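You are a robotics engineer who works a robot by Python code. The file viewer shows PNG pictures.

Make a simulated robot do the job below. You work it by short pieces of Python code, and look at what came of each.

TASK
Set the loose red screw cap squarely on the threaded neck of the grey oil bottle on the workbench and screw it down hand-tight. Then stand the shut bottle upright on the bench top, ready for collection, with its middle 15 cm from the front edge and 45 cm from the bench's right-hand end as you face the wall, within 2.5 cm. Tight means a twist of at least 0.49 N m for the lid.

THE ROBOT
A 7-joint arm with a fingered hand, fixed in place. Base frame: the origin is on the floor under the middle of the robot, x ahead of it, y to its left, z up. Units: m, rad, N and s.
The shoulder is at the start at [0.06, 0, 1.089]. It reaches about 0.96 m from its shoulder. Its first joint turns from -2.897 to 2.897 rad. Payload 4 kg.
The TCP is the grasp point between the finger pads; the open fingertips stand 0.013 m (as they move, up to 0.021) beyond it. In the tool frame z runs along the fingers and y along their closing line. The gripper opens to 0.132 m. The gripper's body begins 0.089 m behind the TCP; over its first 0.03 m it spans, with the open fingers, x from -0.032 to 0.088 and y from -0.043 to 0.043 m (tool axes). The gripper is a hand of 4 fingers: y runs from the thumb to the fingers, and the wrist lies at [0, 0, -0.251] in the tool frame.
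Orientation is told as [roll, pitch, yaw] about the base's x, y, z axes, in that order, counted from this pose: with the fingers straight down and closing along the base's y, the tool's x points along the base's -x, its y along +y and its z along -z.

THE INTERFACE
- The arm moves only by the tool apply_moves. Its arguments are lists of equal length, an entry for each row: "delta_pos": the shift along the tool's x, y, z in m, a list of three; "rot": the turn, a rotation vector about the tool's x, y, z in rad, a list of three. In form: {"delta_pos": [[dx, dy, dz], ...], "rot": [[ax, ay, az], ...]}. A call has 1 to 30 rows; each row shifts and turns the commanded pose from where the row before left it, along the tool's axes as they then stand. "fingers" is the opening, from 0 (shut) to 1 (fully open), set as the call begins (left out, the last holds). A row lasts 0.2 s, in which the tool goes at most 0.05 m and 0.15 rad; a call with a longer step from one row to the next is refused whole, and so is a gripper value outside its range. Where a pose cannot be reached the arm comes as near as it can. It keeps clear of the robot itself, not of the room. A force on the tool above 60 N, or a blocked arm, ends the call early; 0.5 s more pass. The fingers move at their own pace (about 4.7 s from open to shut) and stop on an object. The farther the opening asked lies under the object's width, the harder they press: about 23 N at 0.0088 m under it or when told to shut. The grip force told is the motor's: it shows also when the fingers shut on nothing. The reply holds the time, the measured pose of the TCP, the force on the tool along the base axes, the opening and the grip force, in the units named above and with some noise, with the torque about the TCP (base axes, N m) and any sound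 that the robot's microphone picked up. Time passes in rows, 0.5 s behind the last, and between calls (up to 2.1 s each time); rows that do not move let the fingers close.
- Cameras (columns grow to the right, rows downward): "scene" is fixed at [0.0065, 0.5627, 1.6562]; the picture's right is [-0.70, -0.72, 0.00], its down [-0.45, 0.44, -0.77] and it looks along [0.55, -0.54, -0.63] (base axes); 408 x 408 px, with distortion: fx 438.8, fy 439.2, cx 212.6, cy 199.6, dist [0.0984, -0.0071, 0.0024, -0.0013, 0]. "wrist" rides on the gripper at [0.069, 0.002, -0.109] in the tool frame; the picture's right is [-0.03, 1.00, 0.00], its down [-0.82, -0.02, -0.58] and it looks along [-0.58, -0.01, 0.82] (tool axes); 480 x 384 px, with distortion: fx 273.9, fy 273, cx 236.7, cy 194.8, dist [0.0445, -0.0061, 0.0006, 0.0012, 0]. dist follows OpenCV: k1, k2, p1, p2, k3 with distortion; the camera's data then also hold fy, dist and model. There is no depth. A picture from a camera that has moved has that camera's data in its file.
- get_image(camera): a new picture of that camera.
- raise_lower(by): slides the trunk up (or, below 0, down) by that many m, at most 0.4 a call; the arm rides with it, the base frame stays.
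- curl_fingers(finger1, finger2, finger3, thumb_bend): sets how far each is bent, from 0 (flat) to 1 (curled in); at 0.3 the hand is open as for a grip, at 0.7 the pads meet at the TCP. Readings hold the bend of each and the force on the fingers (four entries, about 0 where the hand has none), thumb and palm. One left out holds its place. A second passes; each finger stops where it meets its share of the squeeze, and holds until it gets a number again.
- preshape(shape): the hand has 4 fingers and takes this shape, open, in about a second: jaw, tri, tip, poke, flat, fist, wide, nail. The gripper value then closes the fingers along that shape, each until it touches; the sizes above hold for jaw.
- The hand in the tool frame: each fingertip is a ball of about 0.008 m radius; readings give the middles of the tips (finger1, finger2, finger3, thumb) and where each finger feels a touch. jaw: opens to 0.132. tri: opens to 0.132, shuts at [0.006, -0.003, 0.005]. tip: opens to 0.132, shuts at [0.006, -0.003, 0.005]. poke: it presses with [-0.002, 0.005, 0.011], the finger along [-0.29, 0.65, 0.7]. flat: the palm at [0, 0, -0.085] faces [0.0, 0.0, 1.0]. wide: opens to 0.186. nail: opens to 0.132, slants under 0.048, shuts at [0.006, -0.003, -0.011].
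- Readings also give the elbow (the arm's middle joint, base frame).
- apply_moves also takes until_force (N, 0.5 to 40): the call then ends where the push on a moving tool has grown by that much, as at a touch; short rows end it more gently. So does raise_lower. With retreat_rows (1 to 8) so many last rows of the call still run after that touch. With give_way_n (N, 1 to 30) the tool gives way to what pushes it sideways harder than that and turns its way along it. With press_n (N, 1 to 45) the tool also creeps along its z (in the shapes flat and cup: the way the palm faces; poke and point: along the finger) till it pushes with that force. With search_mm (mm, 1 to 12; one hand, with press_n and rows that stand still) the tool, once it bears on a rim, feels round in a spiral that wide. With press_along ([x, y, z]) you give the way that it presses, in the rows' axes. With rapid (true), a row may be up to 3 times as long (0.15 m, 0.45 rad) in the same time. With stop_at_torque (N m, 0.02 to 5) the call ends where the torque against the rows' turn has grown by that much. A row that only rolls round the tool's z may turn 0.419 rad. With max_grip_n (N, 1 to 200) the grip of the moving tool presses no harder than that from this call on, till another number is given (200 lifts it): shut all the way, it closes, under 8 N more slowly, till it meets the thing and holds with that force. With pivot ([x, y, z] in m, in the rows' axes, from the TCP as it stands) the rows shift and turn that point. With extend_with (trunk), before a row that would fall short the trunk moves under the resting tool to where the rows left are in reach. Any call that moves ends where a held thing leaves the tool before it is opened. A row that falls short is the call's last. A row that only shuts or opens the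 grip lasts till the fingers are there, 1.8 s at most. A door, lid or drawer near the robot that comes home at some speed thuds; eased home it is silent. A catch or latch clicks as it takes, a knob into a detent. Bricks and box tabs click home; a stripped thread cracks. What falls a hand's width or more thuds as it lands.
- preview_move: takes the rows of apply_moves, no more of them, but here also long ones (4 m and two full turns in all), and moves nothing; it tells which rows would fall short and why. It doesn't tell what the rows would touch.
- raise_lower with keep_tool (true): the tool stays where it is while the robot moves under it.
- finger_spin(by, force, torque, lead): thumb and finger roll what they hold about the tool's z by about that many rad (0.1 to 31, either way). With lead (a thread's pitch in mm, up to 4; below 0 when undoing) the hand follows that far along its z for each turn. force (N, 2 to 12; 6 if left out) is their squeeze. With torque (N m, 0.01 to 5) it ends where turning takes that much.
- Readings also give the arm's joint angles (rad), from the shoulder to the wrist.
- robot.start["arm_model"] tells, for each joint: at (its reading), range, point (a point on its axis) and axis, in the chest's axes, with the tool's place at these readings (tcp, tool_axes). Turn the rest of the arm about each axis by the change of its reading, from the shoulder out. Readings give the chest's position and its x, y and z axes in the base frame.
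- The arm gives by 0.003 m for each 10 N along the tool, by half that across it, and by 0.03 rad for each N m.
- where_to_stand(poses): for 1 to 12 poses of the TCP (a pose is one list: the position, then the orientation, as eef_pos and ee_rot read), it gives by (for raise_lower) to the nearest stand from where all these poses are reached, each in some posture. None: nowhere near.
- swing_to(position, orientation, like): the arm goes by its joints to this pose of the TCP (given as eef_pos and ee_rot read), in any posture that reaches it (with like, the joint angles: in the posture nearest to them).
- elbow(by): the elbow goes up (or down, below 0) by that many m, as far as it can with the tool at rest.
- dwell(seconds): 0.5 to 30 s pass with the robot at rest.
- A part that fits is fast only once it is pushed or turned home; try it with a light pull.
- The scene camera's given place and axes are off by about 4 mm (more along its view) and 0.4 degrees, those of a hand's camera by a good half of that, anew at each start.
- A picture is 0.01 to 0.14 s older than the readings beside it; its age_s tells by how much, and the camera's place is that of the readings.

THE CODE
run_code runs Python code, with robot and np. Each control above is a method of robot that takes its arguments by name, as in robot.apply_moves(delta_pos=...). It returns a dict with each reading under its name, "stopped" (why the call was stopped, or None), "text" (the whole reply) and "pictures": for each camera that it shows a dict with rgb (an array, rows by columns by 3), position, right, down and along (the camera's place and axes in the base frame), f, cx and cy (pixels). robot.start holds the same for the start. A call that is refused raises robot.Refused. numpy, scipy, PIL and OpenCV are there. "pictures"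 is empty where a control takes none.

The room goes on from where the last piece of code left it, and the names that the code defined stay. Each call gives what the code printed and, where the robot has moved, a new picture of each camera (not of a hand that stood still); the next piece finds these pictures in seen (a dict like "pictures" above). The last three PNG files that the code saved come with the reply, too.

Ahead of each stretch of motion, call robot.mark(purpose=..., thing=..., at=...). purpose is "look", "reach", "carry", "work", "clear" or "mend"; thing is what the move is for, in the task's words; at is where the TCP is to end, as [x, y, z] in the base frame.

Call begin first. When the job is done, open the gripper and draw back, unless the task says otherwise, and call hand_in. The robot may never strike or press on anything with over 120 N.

Request:
begin()

```text
The code runs in /workdir/runs/start0.
t: 0.0
eef_pos: [0.3807, -0.0006, 1.3049]
ee_rot: [0.0, 0.001, 0.0]
wrist_force: [0.1, -0.2, 0.1]
ft_torque: [-0.01, 0.0, -0.02]
opening: 0.1322
finger_force: 0.1
shape: jaw
bend: [0.3, 0.3, 0.3, 0.3]
finger forces: [0.0, 0.0, 0.1, 0.0, 0.1, 0.0]
fingertips: [[0.0187, 0.0737, 0.0053], [-0.018, 0.0737, 0.0045], [-0.0183, -0.0741, 0.0054], [0.0172, -0.074, 0.0048]]
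joint angles: [0.182, -0.094, 0.155, 1.48, 0.016, 1.754, -1.593]
elbow: [0.0635, 0.0068, 1.4592]
trunk travel left (down, up): [-0.534, 0.056]
chest position: [-0.0007, 0.0005, 1.088]
chest axes: [[1.0, 0.0, -0.0001], [0.0, 1.0, 0.0], [0.0001, 0.0, 1.0]]
at 0 s; pictures: scene, wrist
```

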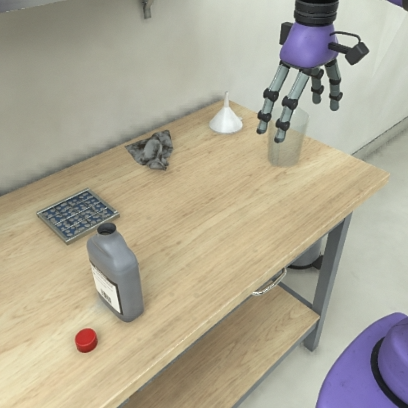

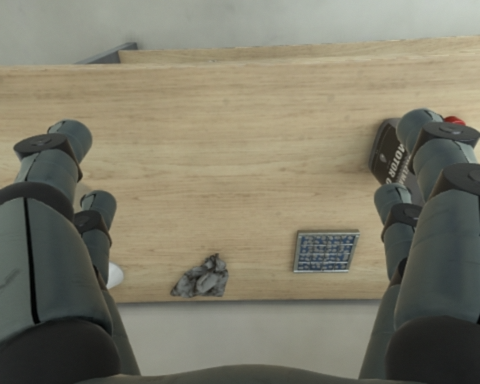

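```python
import cv2, json
from PIL import Image
s=robot.start
for k,v in s.items():
    if k not in('pictures','text'): print(k,v)
for c,p in s['pictures'].items():
    print(c,{k:v for k,v in p.items() if k!='rgb'})
Image.fromarray(s['pictures']['scene']['rgb']).resize((1224,1224),Image.LANCZOS).save('scene.png')
Image.fromarray(s['pictures']['wrist']['rgb']).resize((1440,1152),Image.LANCZOS).save('wrist.png')
```

```text
stopped None
t 0.0
eef_pos [0.3807, -0.0006, 1.3049]
ee_rot [0.0, 0.001, 0.0]
wrist_force [0.1, -0.2, 0.1]
ft_torque [-0.01, 0.0, -0.02]
opening 0.1322
finger_force 0.1
shape jaw
bend [0.3, 0.3, 0.3, 0.3]
finger forces [0.0, 0.0, 0.1, 0.0, 0.1, 0.0]
fingertips [[0.0187, 0.0737, 0.0053], [-0.018, 0.0737, 0.0045], [-0.0183, -0.0741, 0.0054], [0.0172, -0.074, 0.0048]]
joint angles [0.182, -0.094, 0.155, 1.48, 0.016, 1.754, -1.593]
elbow [0.0635, 0.0068, 1.4592]
trunk travel left (down, up) [-0.534, 0.056]
chest position [-0.0007, 0.0005, 1.088]
chest axes [[1.0, 0.0, -0.0001], [0.0, 1.0, 0.0], [0.0001, 0.0, 1.0]]
arm_model {'at': [0.18099, -0.09442, 0.15621, 1.48039, 0.01518, 1.75423, -1.59349], 'range': [[-2.86234, 2.86234], [-1.46608, 2.05949], [-2.56563, 2.56563], [0.03491, 2.56563], [-2.86234, 2.86234], [-2.00713, 2.00713], [-3.00197, 3.00197]], 'point': [[0.0599, 0.0, -0.1654], [0.0599, 0.0, 0.0002], [0.0496, 0.0018, 0.1106], [0.0629, 0.0053, 0.3717], [0.16, 0.0037, 0.4279], [0.3808, -0.0014, 0.4689], [0.3808, -0.0014, 0.3989]], 'axis': [[0.0001, 0.0, -1.0], [0.18, 0.9837, 0.0001], [-0.0929, 0.0169, 0.9955], [0.0255, 0.9996, -0.0146], [0.9829, -0.0224, 0.1827], [0.0227, 0.9997, 0.0002], [0.0002, 0.0002, -1.0]], 'slides': [False, False, False, False, False, False, False], 'tcp': [0.3809, -0.0013, 0.2176], 'tool_axes': [[-1.0, 0.0, -0.0002], [0.0, 1.0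, 0.0002], [0.0002, 0.0002, -1.0]]}
scene {'position': array([0.0065, 0.5627, 1.6562]), 'right': array([-0.6977, -0.7164,  0.    ]), 'down': array([-0.4535,  0.4416, -0.7741]), 'along': array([ 0.5546, -0.5401, -0.633 ]), 'f': 438.8, 'cx': 212.6, 'cy': 199.6, 'fy': 439.2, 'dist': array([ 0.0984, -0.0071,  0.0024, -0.0013,  0.    ]), 'model': 'radial', 'age_s': 0.025}
wrist {'position': array([3.1340e-01, 1.0000e-04, 1.4149e+00]), 'right': array([ 0.0256,  0.9997, -0.0015]), 'down': array([ 0.8161, -0.02  ,  0.5776]), 'along': array([ 0.5774, -0.0159, -0.8163]), 'f': 273.9, 'cx': 236.7, 'cy': 194.8, 'fy': 273.0, 'dist': array([ 0.0445, -0.0061,  0.0006,  0.0012,  0.    ]), 'model': 'radial', 'age_s': 0.042}
at 0 s; pictures: scene.png, wrist.png
```

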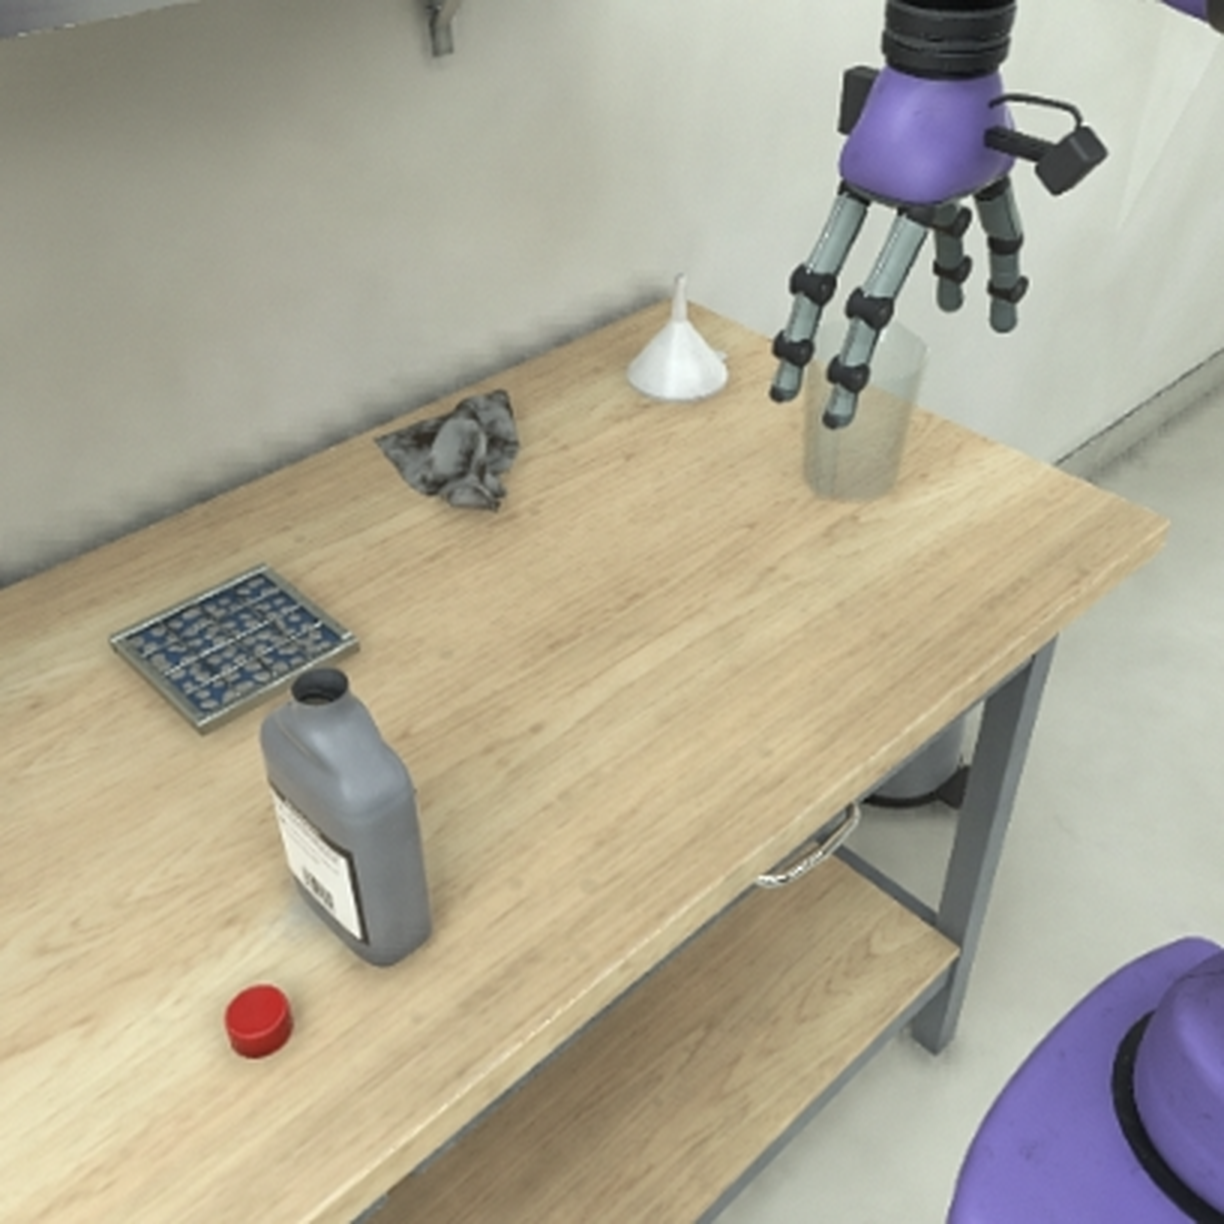

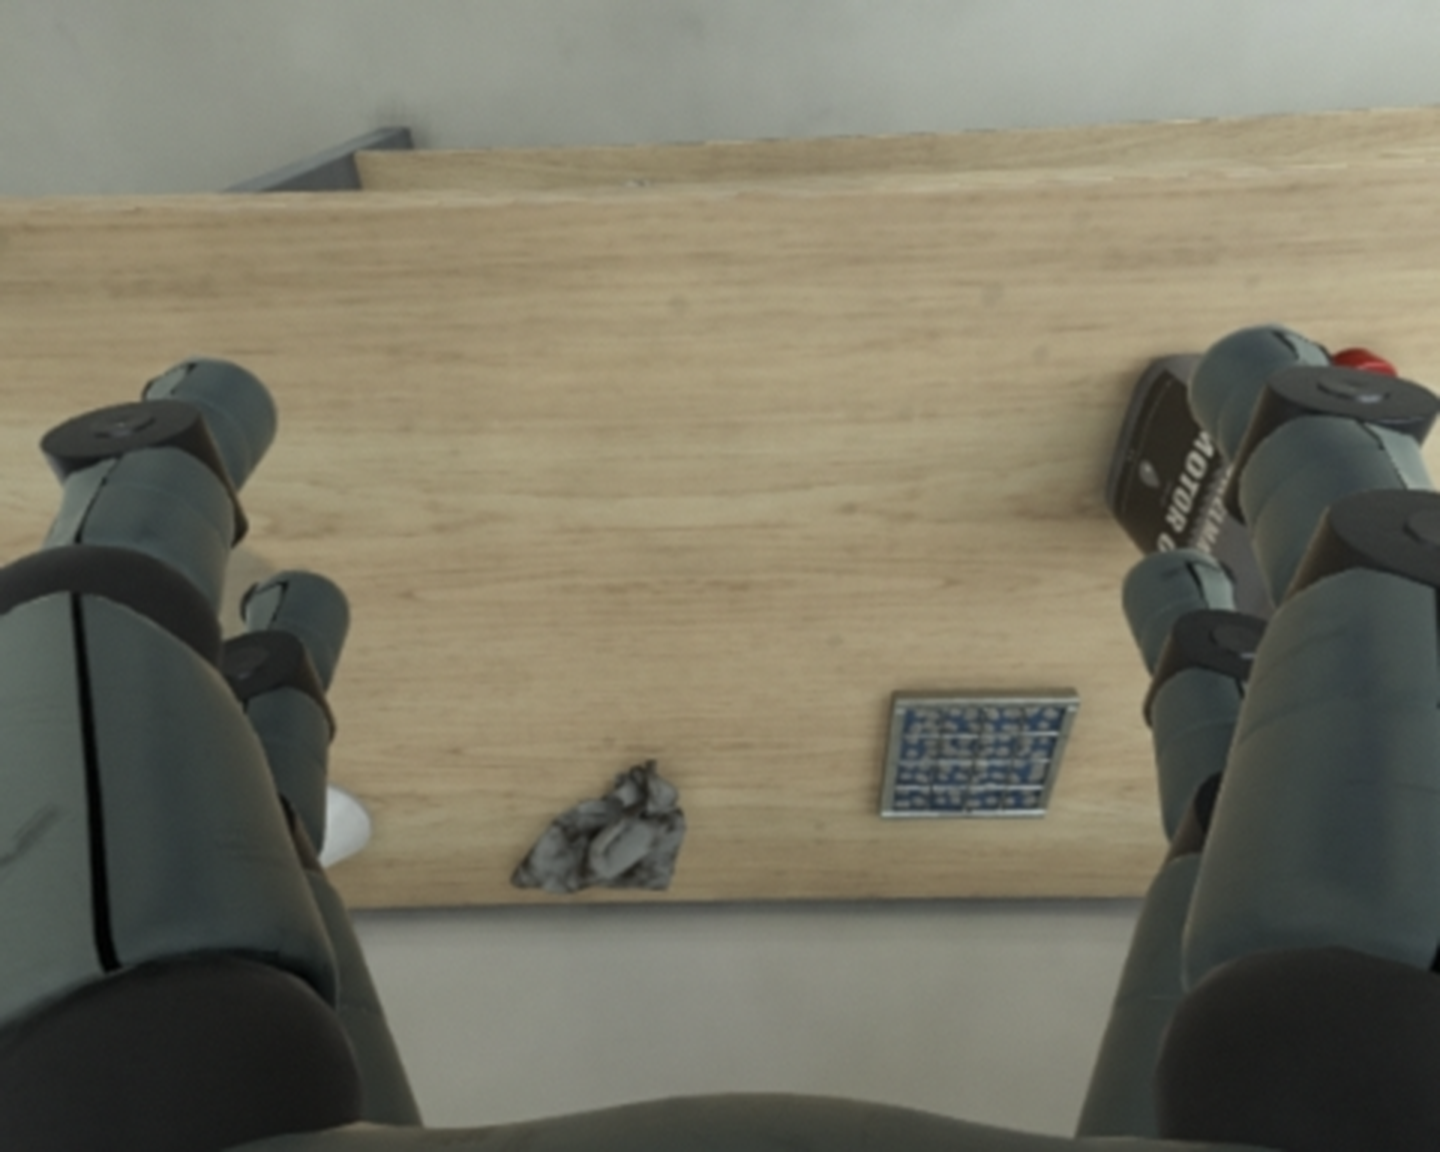

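```python
from scipy.spatial.transform import Rotation as Ro
from scipy.optimize import least_squares
np.set_printoptions(precision=4,suppress=True)
def K(p): return np.array([[p['f'],0,p['cx']],[0,p['fy'],p['cy']],[0,0,1.]])
def Rc(p): return np.array([p['right'],p['down'],p['along']])
def ray(p,u,v):
    n=cv2.undistortPoints(np.array([[[u,v]]],float),K(p),np.array(p['dist']))[0,0]
    d=Rc(p).T@np.array([n[0],n[1],1]); return np.array(p['position']),d/np.linalg.norm(d)
def onz(p,u,v,z):
    o,d=ray(p,u,v); return o+d*(z-o[2])/d[2]
def proj(p,X):
    X=np.atleast_2d(np.array(X,float)); c=(X-p['position'])@Rc(p).T
    return cv2.projectPoints(c,np.zeros(3),np.zeros(3),K(p),np.array(p['dist']))[0][:,0]
def tri(*obs):
    A=np.zeros((3,3));b=np.zeros(3);rs=[]
    for p,u,v in obs:
        o,d=ray(p,u,v);M=np.eye(3)-np.outer(d,d);A+=M;b+=M@o;rs.append((o,M))
    X=np.linalg.solve(A,b); return X,[round(float(np.linalg.norm(M@(X-o))),4) for o,M in rs]
def grab(cam,n=8):
    ps=[]
    for i in range(n):
        r=robot.get_image(camera=cam); ps.append(r['pictures'][cam])
    p=dict(ps[-1]); p['rgb']=np.mean([q['rgb'].astype(float) for q in ps],0)
    for k in('position','right','down','along'): p[k]=np.mean([q[k] for q in ps],0)
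    return p
def crop(p,x0,y0,x1,y1,sc,name,pts=None,gain=1.0,gamma=1.0,grid=10):
    im=np.clip(255*(np.clip(p['rgb'][y0:y1,x0:x1]*gain,0,255)/255.)**gamma,0,255).astype(np.uint8)
    im=np.ascontiguousarray(cv2.resize(im,None,fx=sc,fy=sc,interpolation=cv2.INTER_CUBIC))
    if grid:
        for x in range((x0//grid+1)*grid,x1,grid):
            X=int((x-x0+.5)*sc); cv2.line(im,(X,0),(X,8),(255,255,0),1); cv2.putText(im,str(x),(X-12,20),0,0.4,(255,255,0),1)
        for y in range((y0//grid+1)*grid,y1,grid):
            Y=int((y-y0+.5)*sc); cv2.line(im,(0,Y),(8,Y),(255,255,0),1); cv2.putText(im,str(y),(10,Y+4),0,0.4,(255,255,0),1)
    if pts is not None:
        for u,v in pts: cv2.circle(im,(int((u-x0+.5)*sc),int((v-y0+.5)*sc)),1,(0,255,0),-1)
    Image.fromarray(im).save(name)
S0=grab('scene',12); W0=grab('wrist',12)
print({k:v for k,v in W0.items() if k!='rgb'})
crop(S0,60,210,170,365,8,'a.png')
crop(S0,25,175,135,255,10,'b.png')
crop(W0,280,95,480,285,6,'c.png')
```

```text
{'position': array([0.3134, 0.0001, 1.4149]), 'right': array([ 0.0256,  0.9997, -0.0015]), 'down': array([ 0.8161, -0.02  ,  0.5776]), 'along': array([ 0.5774, -0.0159, -0.8163]), 'f': 273.9, 'cx': 236.7, 'cy': 194.8, 'fy': 273.0, 'dist': array([ 0.0445, -0.0061,  0.0006,  0.0012,  0.    ]), 'model': 'radial', 'age_s': 0.042}
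at 0 s; pictures: a.png, b.png, c.png
```

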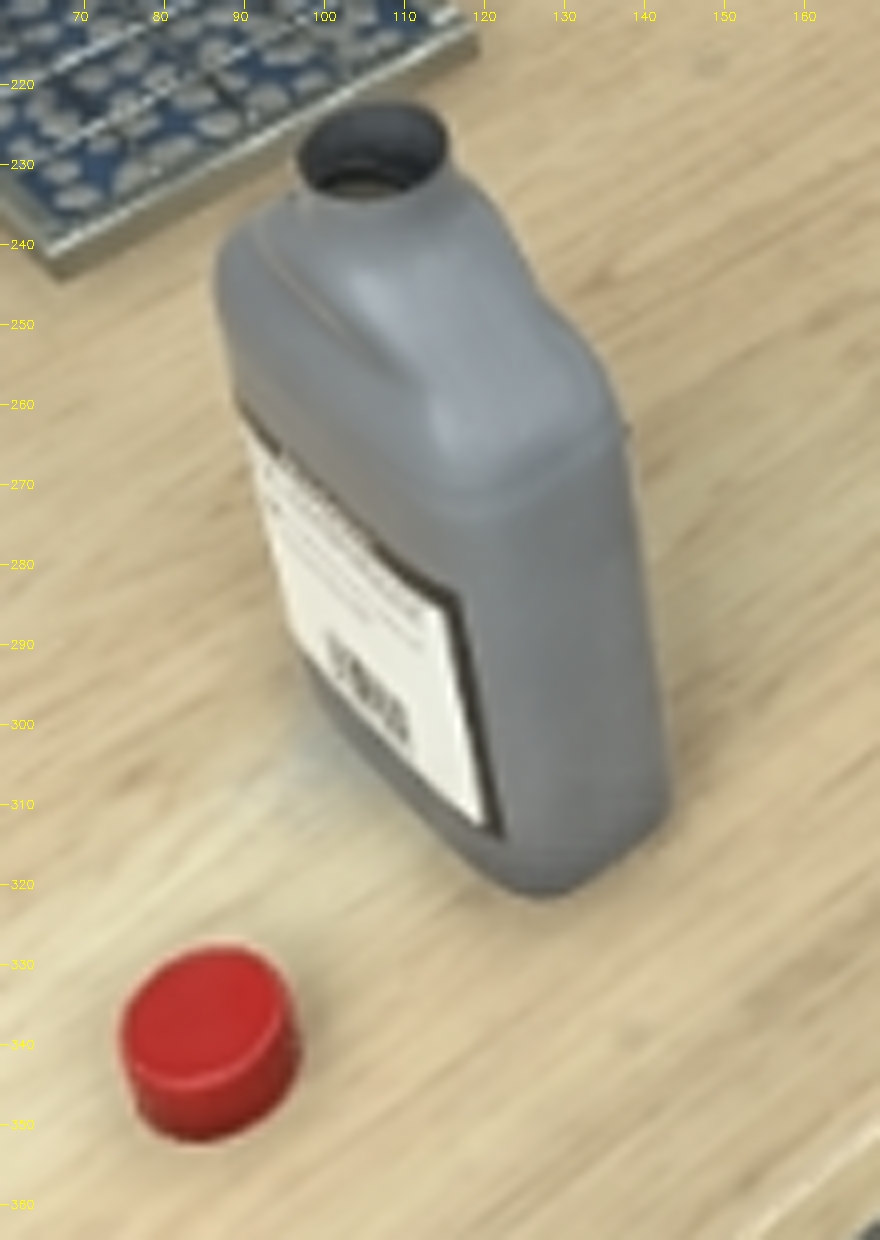

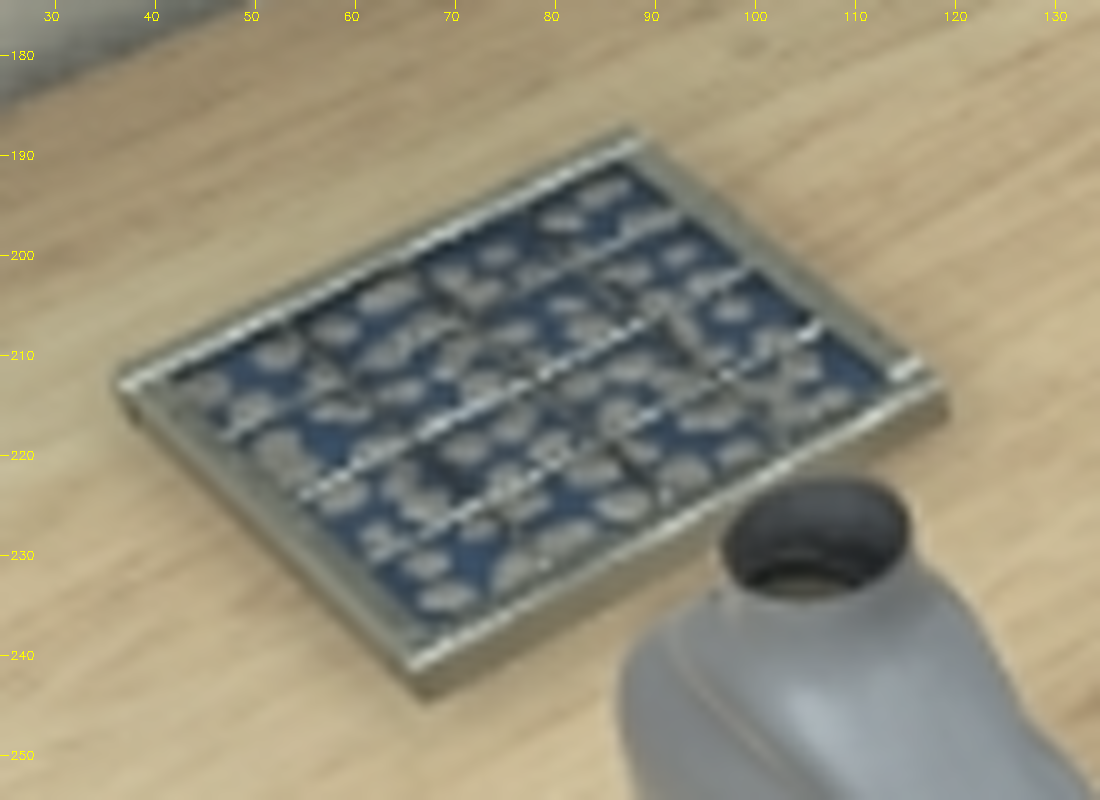

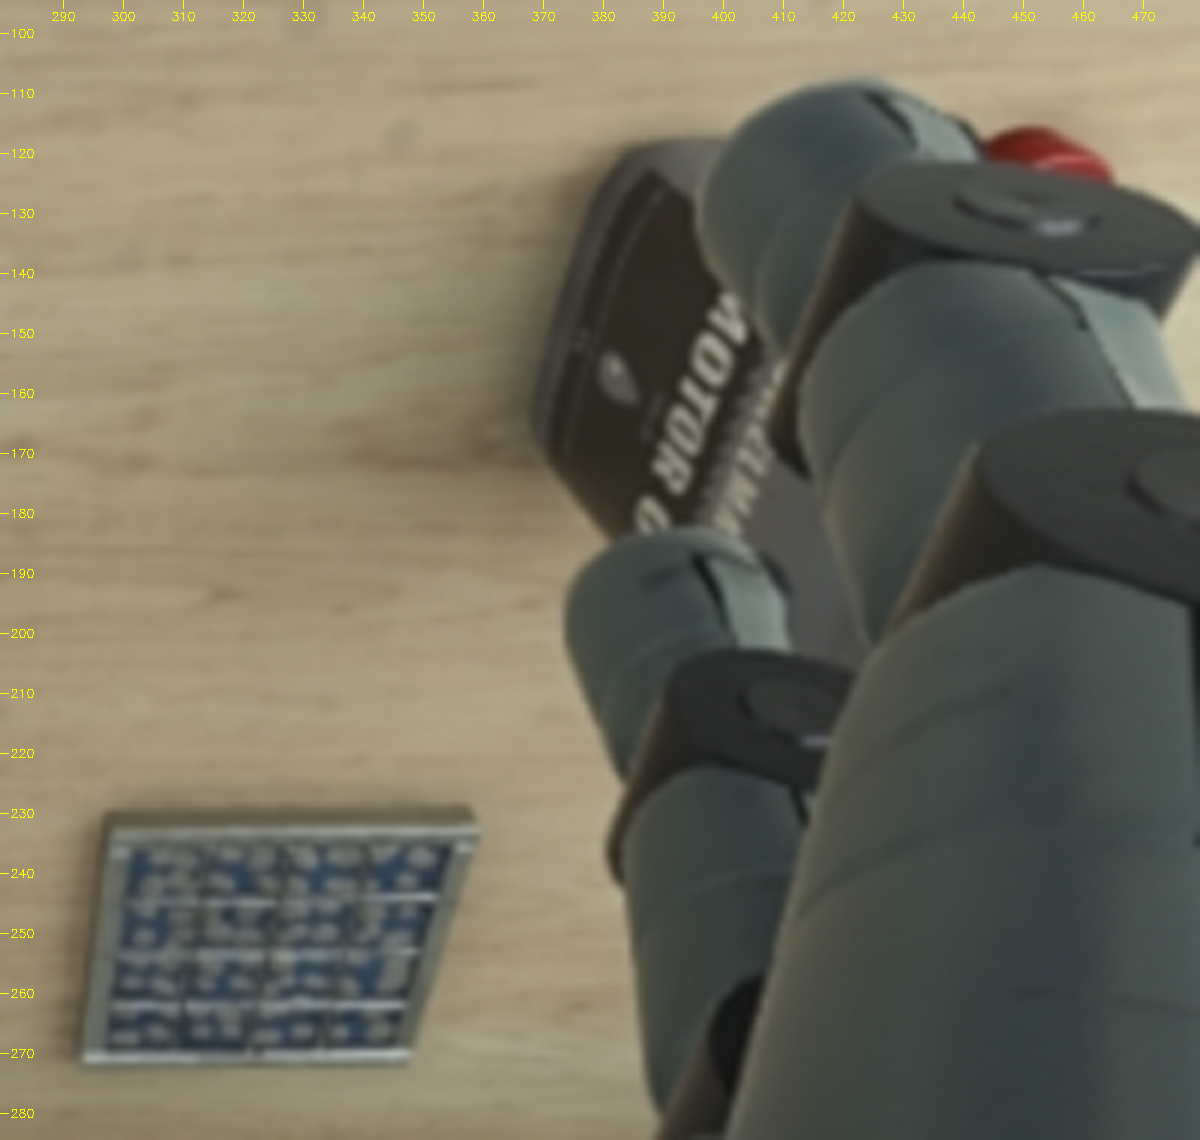

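```python
pairs={'trayFL_bot':((67,244.7),(357.5,229)),'trayFR_bot':((119.3,216),(297,229.5)),'trayFLtop':((65.5,241.3),(359.5,232)),'trayFRtop':((118.8,212.5),(297.5,233)),'trayBL':((36,212.5),(347.8,271.5)),'trayBR':((88,187.5),(293,272)),'knot':((139,339),(346.3,117.5))}
for k,(a,b) in pairs.items(): print(k,tri((S0,*a),(W0,*b)))
crop(S0,300,120,408,230,10,'a.png')
def ortho(p,z,x0=.2,x1=1.2,y0=-.75,y1=.75,r=.00125):
    xs=np.arange(x1,x0,-r);ys=np.arange(y1,y0,-r)
    Y,X=np.meshgrid(ys,xs);P=np.c_[X.ravel(),Y.ravel(),np.full(X.size,z)]
    c=(P-p['position'])@Rc(p).T; x=c[:,0]/c[:,2];y=c[:,1]/c[:,2];k1,k2,p1,p2,_=p['dist'];r2=x*x+y*y;g=1+k1*r2+k2*r2*r2
    u=p['f']*(x*g+2*p1*x*y+p2*(r2+2*x*x))+p['cx'];v=p['fy']*(y*g+p1*(r2+2*y*y)+2*p2*x*y)+p['cy']
    u[(r2>2.5)|(c[:,2]<0)]=-10
    return cv2.remap(p['rgb'].astype(np.float32),u.reshape(X.shape).astype(np.float32),v.reshape(X.shape).astype(np.float32),cv2.INTER_CUBIC).clip(0,255)
```

```text
trayFL_bot (array([0.7865, 0.2867, 0.9037]), [0.0, 0.0])
trayFR_bot (array([0.787 , 0.1386, 0.9023]), [0.0003, 0.0003])
trayFLtop (array([0.7867, 0.2876, 0.9149]), [0.0005, 0.0005])
trayFRtop (array([0.788 , 0.1379, 0.9135]), [0.0, 0.0])
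trayBL (array([0.9298, 0.2873, 0.9172]), [0.0005, 0.0005])
trayBR (array([0.93  , 0.1388, 0.9172]), [0.0007, 0.0007])
knot (array([0.5604, 0.2656, 0.7395]), [0.0006, 0.0006])
at 0 s; pictures: a.png
```

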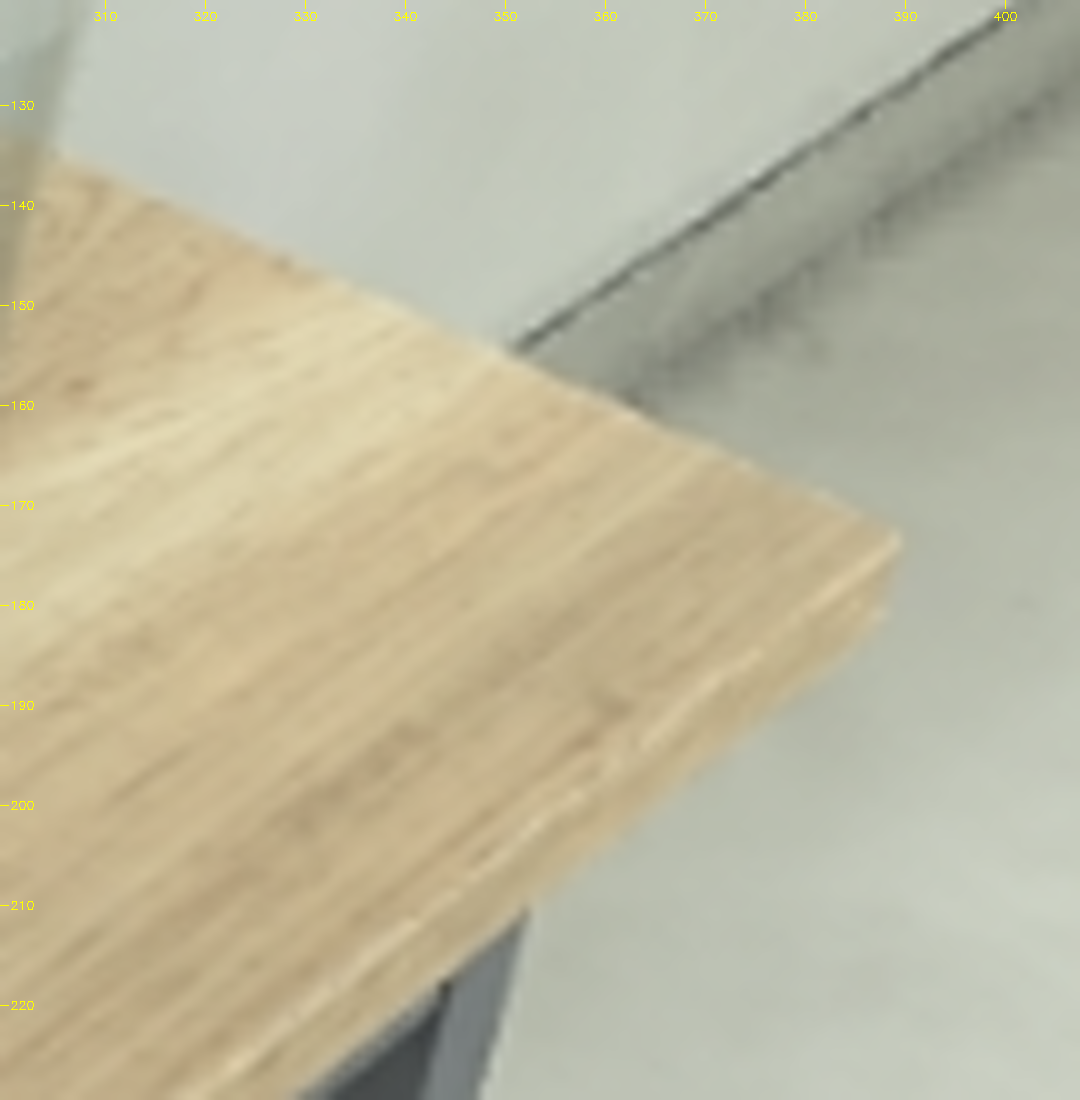

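```python
ZT=0.902
for n,p in(('a',S0),('b',W0)):
    im=np.ascontiguousarray(ortho(p,ZT).astype(np.uint8))
    for x in np.arange(.3,1.2,.1):
        Y=int(round((1.2-x)/.00125));cv2.line(im,(0,Y),(15,Y),(255,0,0),1);cv2.putText(im,'%.1f'%x,(16,Y+4),0,.45,(255,0,0),1)
    for y in np.arange(-.7,.75,.1):
        X=int(round((.75-y)/.00125));cv2.line(im,(X,0),(X,15),(255,0,0),1);cv2.putText(im,'%.1f'%y,(X-12,28),0,.45,(255,0,0),1)
    Image.fromarray(im).save(n+'.png')
for uv in [(389.5,173),(350,154.8),(310,136.5),(228,98.5),(340,212),(322,226),(160,359),(180,343)]: print(uv,onz(S0,*uv,ZT))
for uv in [(60,68),(200,65),(330,59),(430,55)]: print('w',uv,onz(W0,*uv,ZT))
for h in (.018,.022,.026): print('cap',h,onz(S0,85.3,336.5,ZT+h),onz(S0,75,340,ZT+h),onz(S0,95.6,333,ZT+h))
for h in (.18,.2,.22,.24): print('neck',h,onz(S0,106,228.3,ZT+h),np.linalg.norm(onz(S0,96.6,229.8,ZT+h)-onz(S0,115.6,226.8,ZT+h)))
```

```text
(389.5, 173) [ 0.398  -0.5323  0.902 ]
(350, 154.8) [ 0.5287 -0.5352  0.902 ]
(310, 136.5) [ 0.6786 -0.5369  0.902 ]
(228, 98.5) [ 1.0567 -0.541   0.902 ]
(340, 212) [ 0.3993 -0.2834  0.902 ]
(322, 226) [ 0.4003 -0.2051  0.902 ]
(160, 359) [0.4004 0.3155 0.902 ]
(180, 343) [0.3993 0.2676 0.902 ]
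w (60, 68) [ 0.4039 -0.3036  0.902 ]
w (200, 65) [ 0.4027 -0.0656  0.902 ]
w (330, 59) [0.4001 0.1535 0.902 ]
w (430, 55) [0.401 0.315 0.902]
cap 0.018 [0.5269 0.3921 0.92  ] [0.534  0.4094 0.92  ] [0.5196 0.3745 0.92  ]
cap 0.022 [0.524  0.3931 0.924 ] [0.5311 0.4103 0.924 ] [0.5169 0.3755 0.924 ]
cap 0.026 [0.5212 0.394  0.928 ] [0.5282 0.4111 0.928 ] [0.5141 0.3765 0.928 ]
neck 0.18 [0.5894 0.278  1.082 ] 0.03510885048975313
neck 0.2 [0.5691 0.2879 1.102 ] 0.03388597168481582
neck 0.22 [0.5488 0.2978 1.122 ] 0.03266309287987839
neck 0.24 [0.5285 0.3077 1.142 ] 0.03144021407494097
at 0 s; pictures: a.png, b.png
```

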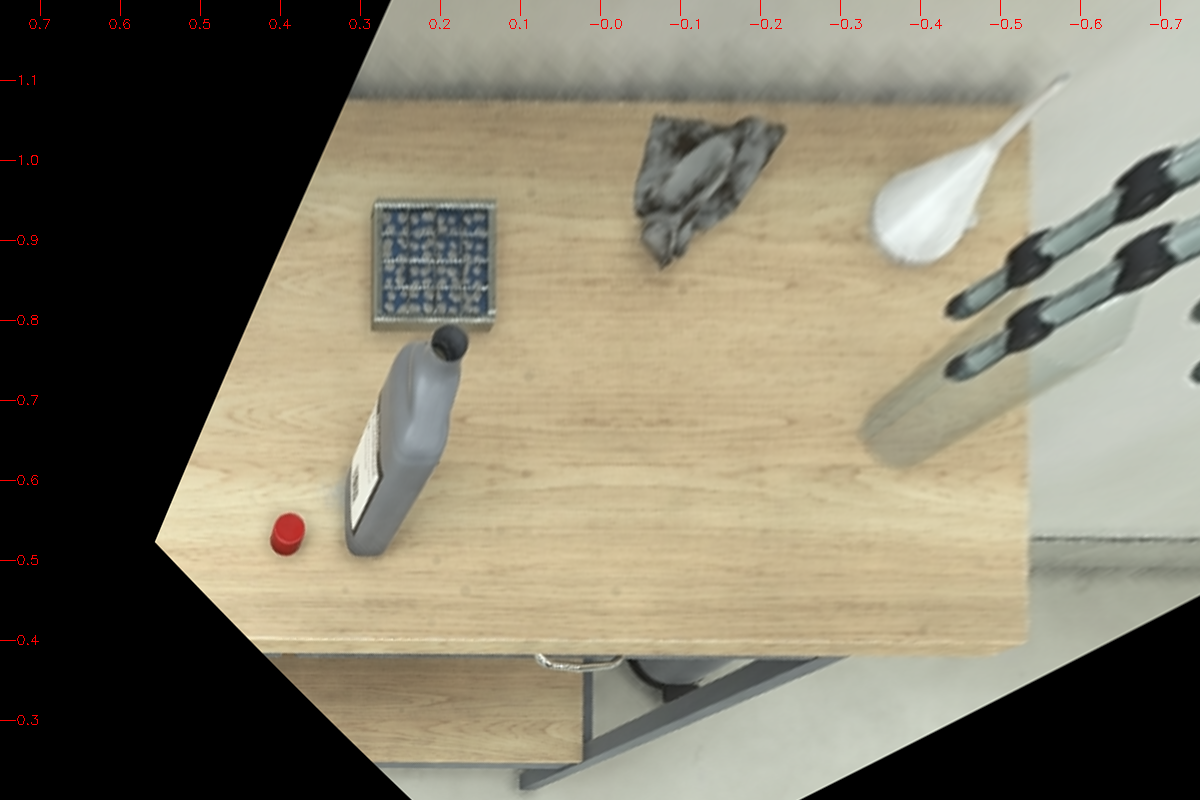

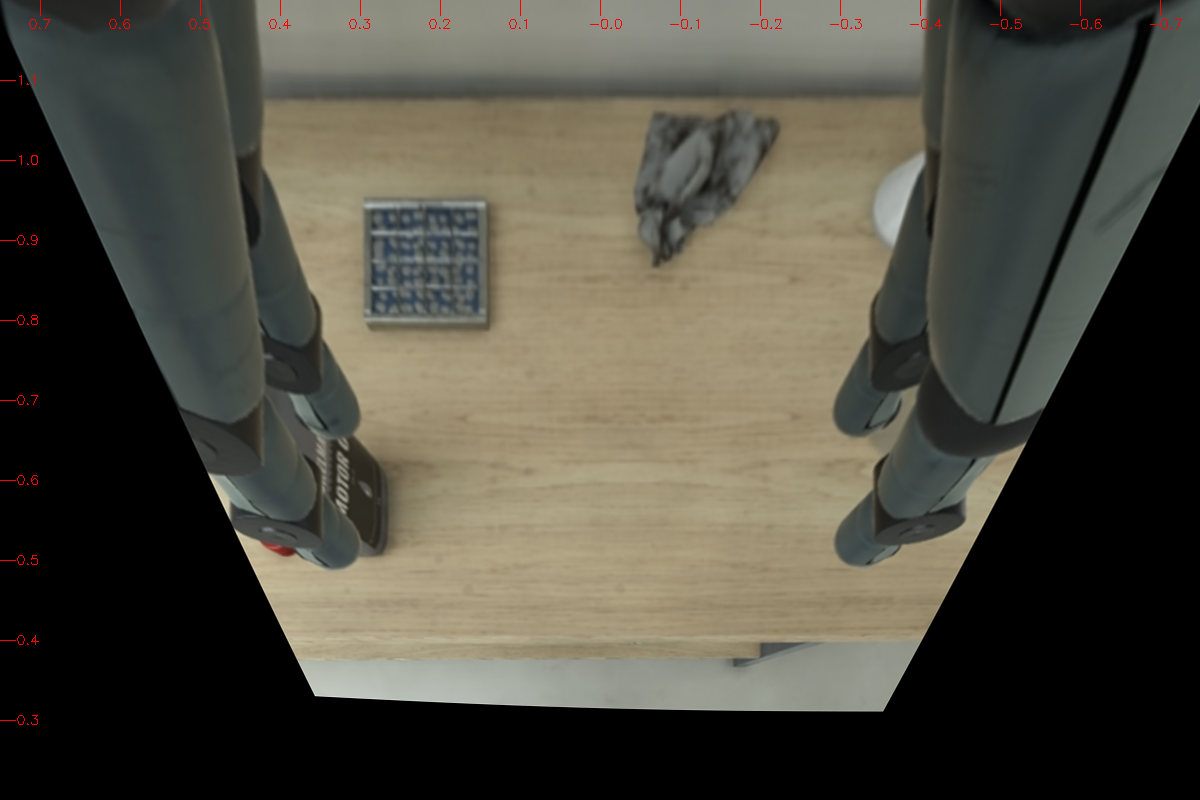

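```python
from scipy.interpolate import CubicSpline, PchipInterpolator
R0=np.diag([-1.,1,-1])
def Rof(rpy): return Ro.from_euler('xyz',rpy).as_matrix()@R0
last=robot.start
cmd={'p':np.array(last['eef_pos']),'R':Rof(last['ee_rot']),'yaw':0.0}
def rows_for(poses):
    p=cmd['p'].copy();R=cmd['R'].copy();dp=[];dr=[]
    for q,yaw in poses:
        Rn=Rof([0,0,yaw]); dp.append((R.T@(np.array(q)-p)).tolist()); dr.append(Ro.from_matrix(R.T@Rn).as_rotvec().tolist()); p=np.array(q,float);R=Rn
    return dp,dr
def show(r,keys=('t','stopped','eef_pos','ee_rot','wrist_force','ft_torque','opening','finger_force','finger forces','fingertips','joint angles')):
    for k in keys: print(k,r.get(k))
def go(poses,**kw):
    global last
    dp,dr=rows_for(poses); r=robot.apply_moves(delta_pos=dp,rot=dr,**kw); last=r
    cmd['p']=np.array(poses[-1][0],float);cmd['yaw']=poses[-1][1];cmd['R']=Rof([0,0,cmd['yaw']])
    return r
def ease(n,a=0.3):
    t=(np.arange(n)+.5)/n; v=np.minimum(1,np.minimum(t,1-t)/a); s=np.cumsum(v); return s/s[-1]
def path(wps,n,a=0.3,wy=0.25):
    P=np.array([list(cmd['p'])+[cmd['yaw']]]+[list(w) for w in wps],float)
    d=np.r_[0,np.cumsum(np.linalg.norm(np.diff(P,axis=0)*[1,1,1,wy],axis=1))]
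    f=PchipInterpolator(d/d[-1],P); Q=f(ease(n,a)); return [(q[:3],q[3]) for q in Q]
print(robot.where_to_stand(poses=[[0.524,0.393,0.92,0,0,0],[0.565,0.29,1.16,0,0,1.9],[0.55,-0.085,1.12,0,0,0]]))
dp,dr=rows_for([([0.485,0.28,1.22],0),([0.524,0.393,1.12],0),([0.524,0.393,0.92],0),([0.524,0.393,1.16],0),([0.565,0.29,1.16],1.8),([0.565,0.29,1.11],1.8),([0.565,0.29,1.11],-1),([0.565,0.29,1.11],-3.8),([0.55,-0.085,1.12],-3.8)])
print(robot.preview_move(delta_pos=dp,rot=dr)['text'])
robot.mark(purpose='reach',thing='red screw cap',at=[0.524,0.393,0.922])
r=go(path([[0.485,0.28,1.22,0]],13),fingers=0.42)
print(r['text'])
S1=grab('scene');W1=grab('wrist');r1=r
crop(W1,0,0,480,384,3,'a.png',grid=20);crop(S1,0,0,260,370,3,'b.png',grid=20)
```

```text
{'stopped': None, 'text': 'by: 0.0', 'by': 0.0, 'pictures': {}}
every row is in reach
fingertips at the last pose, as now bent (base frame): [[0.519, -0.155, 1.116], [0.491, -0.133, 1.116], [0.582, -0.016, 1.116], [0.61, -0.038, 1.116]]
t: 3.0
eef_pos: [0.4856, 0.2791, 1.2181]
ee_rot: [-0.001, 0.001, 0.0]
wrist_force: [-0.9, 0.2, -0.1]
ft_torque: [0.0, -0.02, 0.02]
opening: 0.0543
finger_force: 0.1
shape: jaw
bend: [0.54, 0.54, 0.54, 0.53]
finger forces: [0.0, 0.0, 0.0, 0.0, 0.1, 0.0]
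fingertips: [[0.0182, 0.0347, 0.0044], [-0.0179, 0.035, 0.004], [-0.0176, -0.0348, 0.0055], [0.0175, -0.0358, 0.0054]]
joint angles: [-0.311, 0.431, 0.445, 1.103, -0.182, 1.644, -0.864]
elbow: [0.2329, 0.0708, 1.4115]
joints allow a turn about the tool's z of: [4.014, -2.618]
trunk travel left (down, up): [-0.534, 0.056]
chest position: [-0.0006, 0.0007, 1.088]
chest axes: [[1.0, 0.0, -0.0002], [0.0, 1.0, -0.0002], [0.0002, 0.0002, 1.0]]
at 3 s; pictures: scene, wrist, a.png, b.png
```

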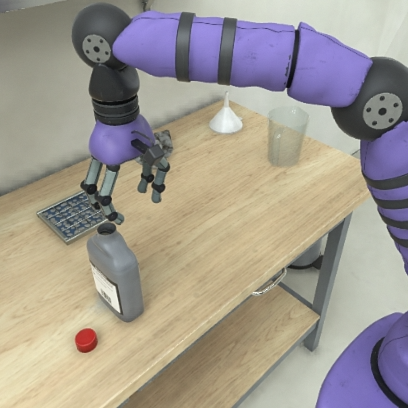

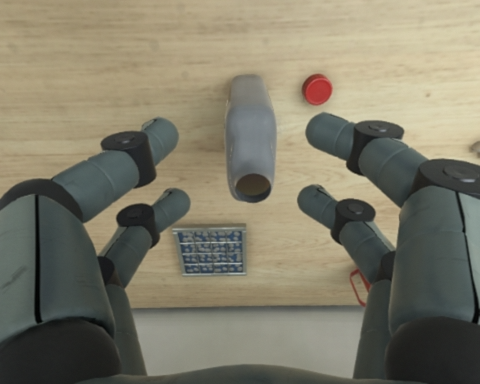

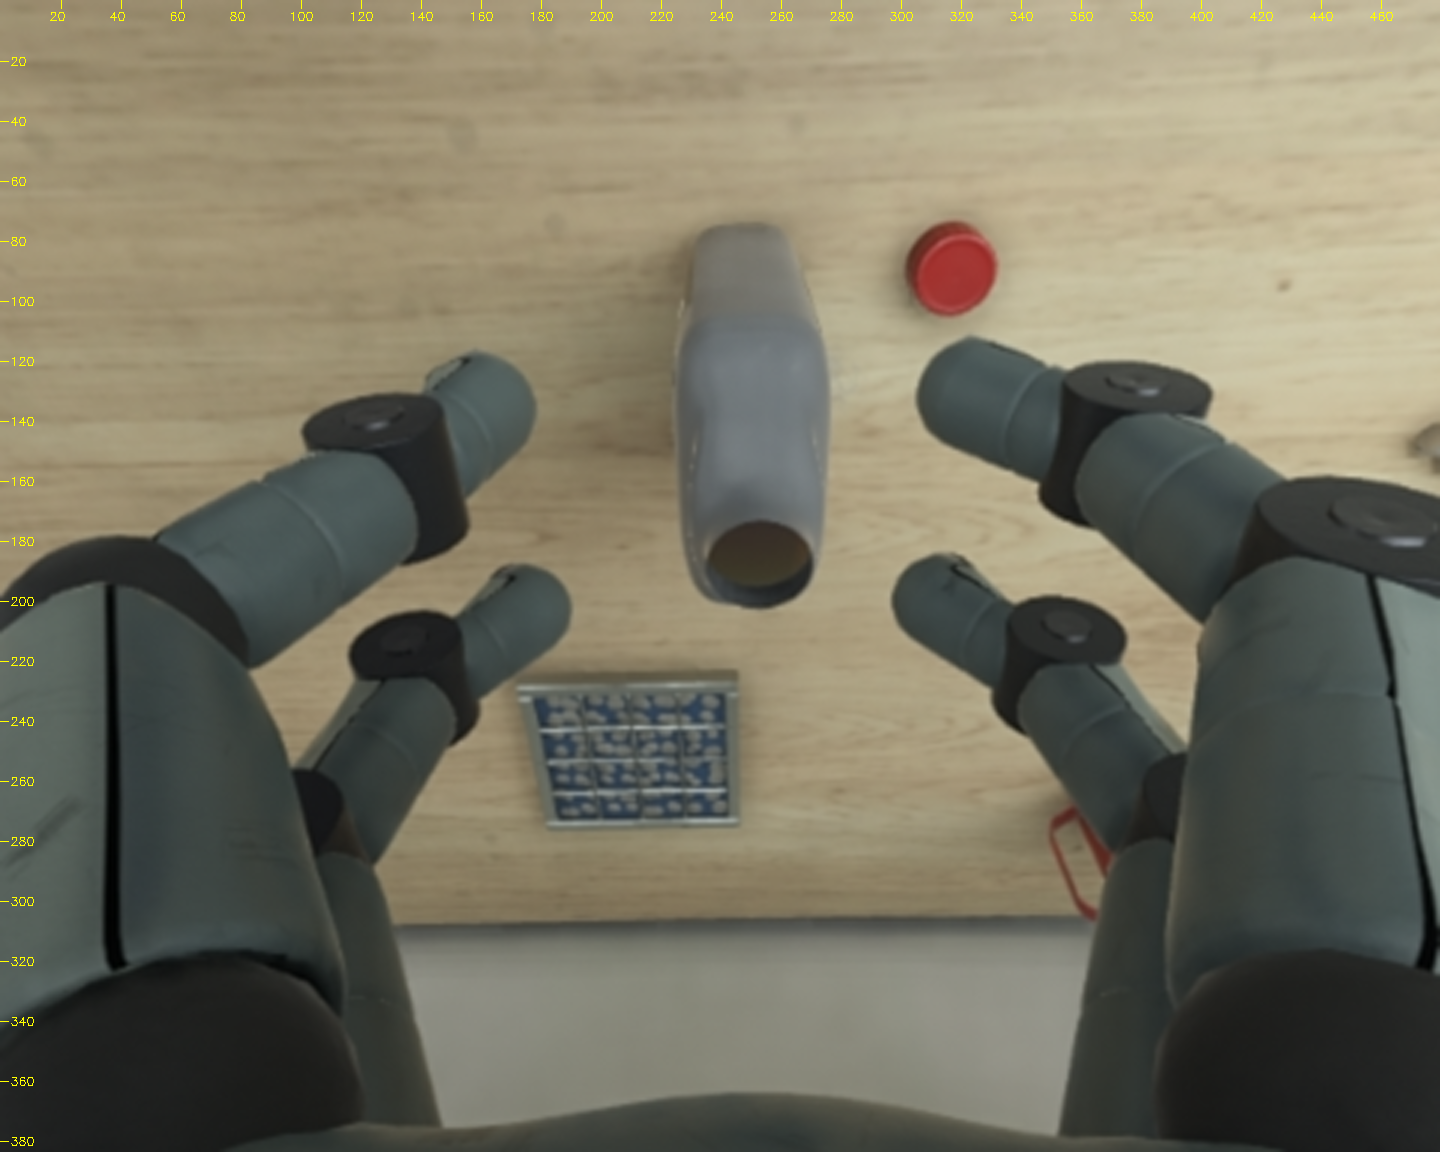

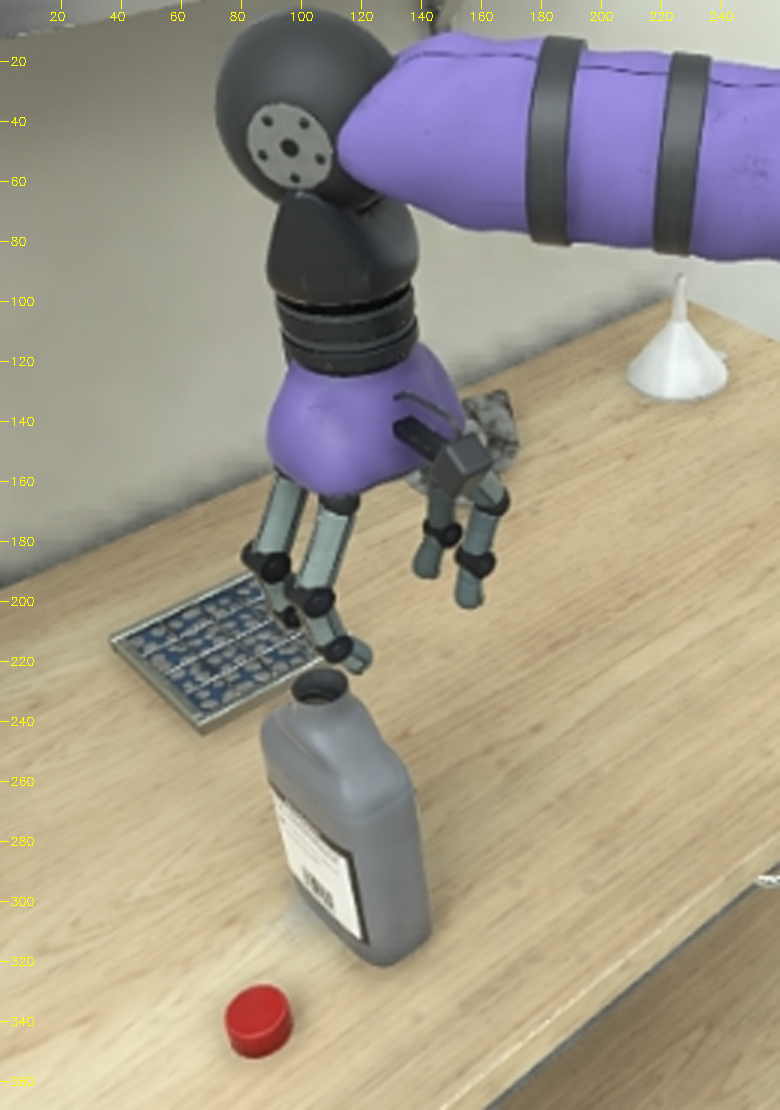

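```python
def tool(r,X): return Rof(r['ee_rot']).T@(np.array(X)-np.array(r['eef_pos']))
print('neck',tri((S1,106,228.3),(W1,252.7,187.5)))
print('cap',tri((S1,85.3,336.5),(W1,318,91)))
for n,a,b in [('PIP',(108,200),(461,171)),('DIP',(113.5,216),(379,127.5)),('tip',(119,219.5),(324,130.5))]:
    X,e=tri((S1,*a),(W1,*b));print(n,tool(r1,X),e)
def ontoolx(p,r,u,v,x):
    o,d=ray(p,u,v);o=tool(r,o);d=Rof(r['ee_rot']).T@d;return o+d*(x-o[0])/d[0]
for uv in [(461,171),(418,169),(379,127.5),(403,131),(356,208),(125,139)]: print(uv,ontoolx(W1,r1,*uv,0.028))
crop(W1,215,60,345,215,8,'a.png')
crop(S1,70,130,180,240,10,'b.png')
```

```text
neck (array([0.5618, 0.2928, 1.1113]), [0.0017, 0.0017])
cap (array([0.5262, 0.3936, 0.9229]), [0.0014, 0.0014])
PIP [ 0.0335  0.0559 -0.0491] [0.0027, 0.0027]
DIP [ 0.0309  0.0514 -0.0142] [0.0026, 0.0026]
tip [0.0216 0.0389 0.0067] [0.0026, 0.0026]
(461, 171) [ 0.028   0.0619 -0.045 ]
(418, 169) [ 0.028   0.0517 -0.0434]
(379, 127.5) [ 0.028   0.0538 -0.0133]
(403, 131) [ 0.028   0.0604 -0.0171]
(356, 208) [ 0.028   0.0293 -0.0601]
(125, 139) [ 0.028  -0.0382 -0.0176]
at 3 s; pictures: a.png, b.png
```

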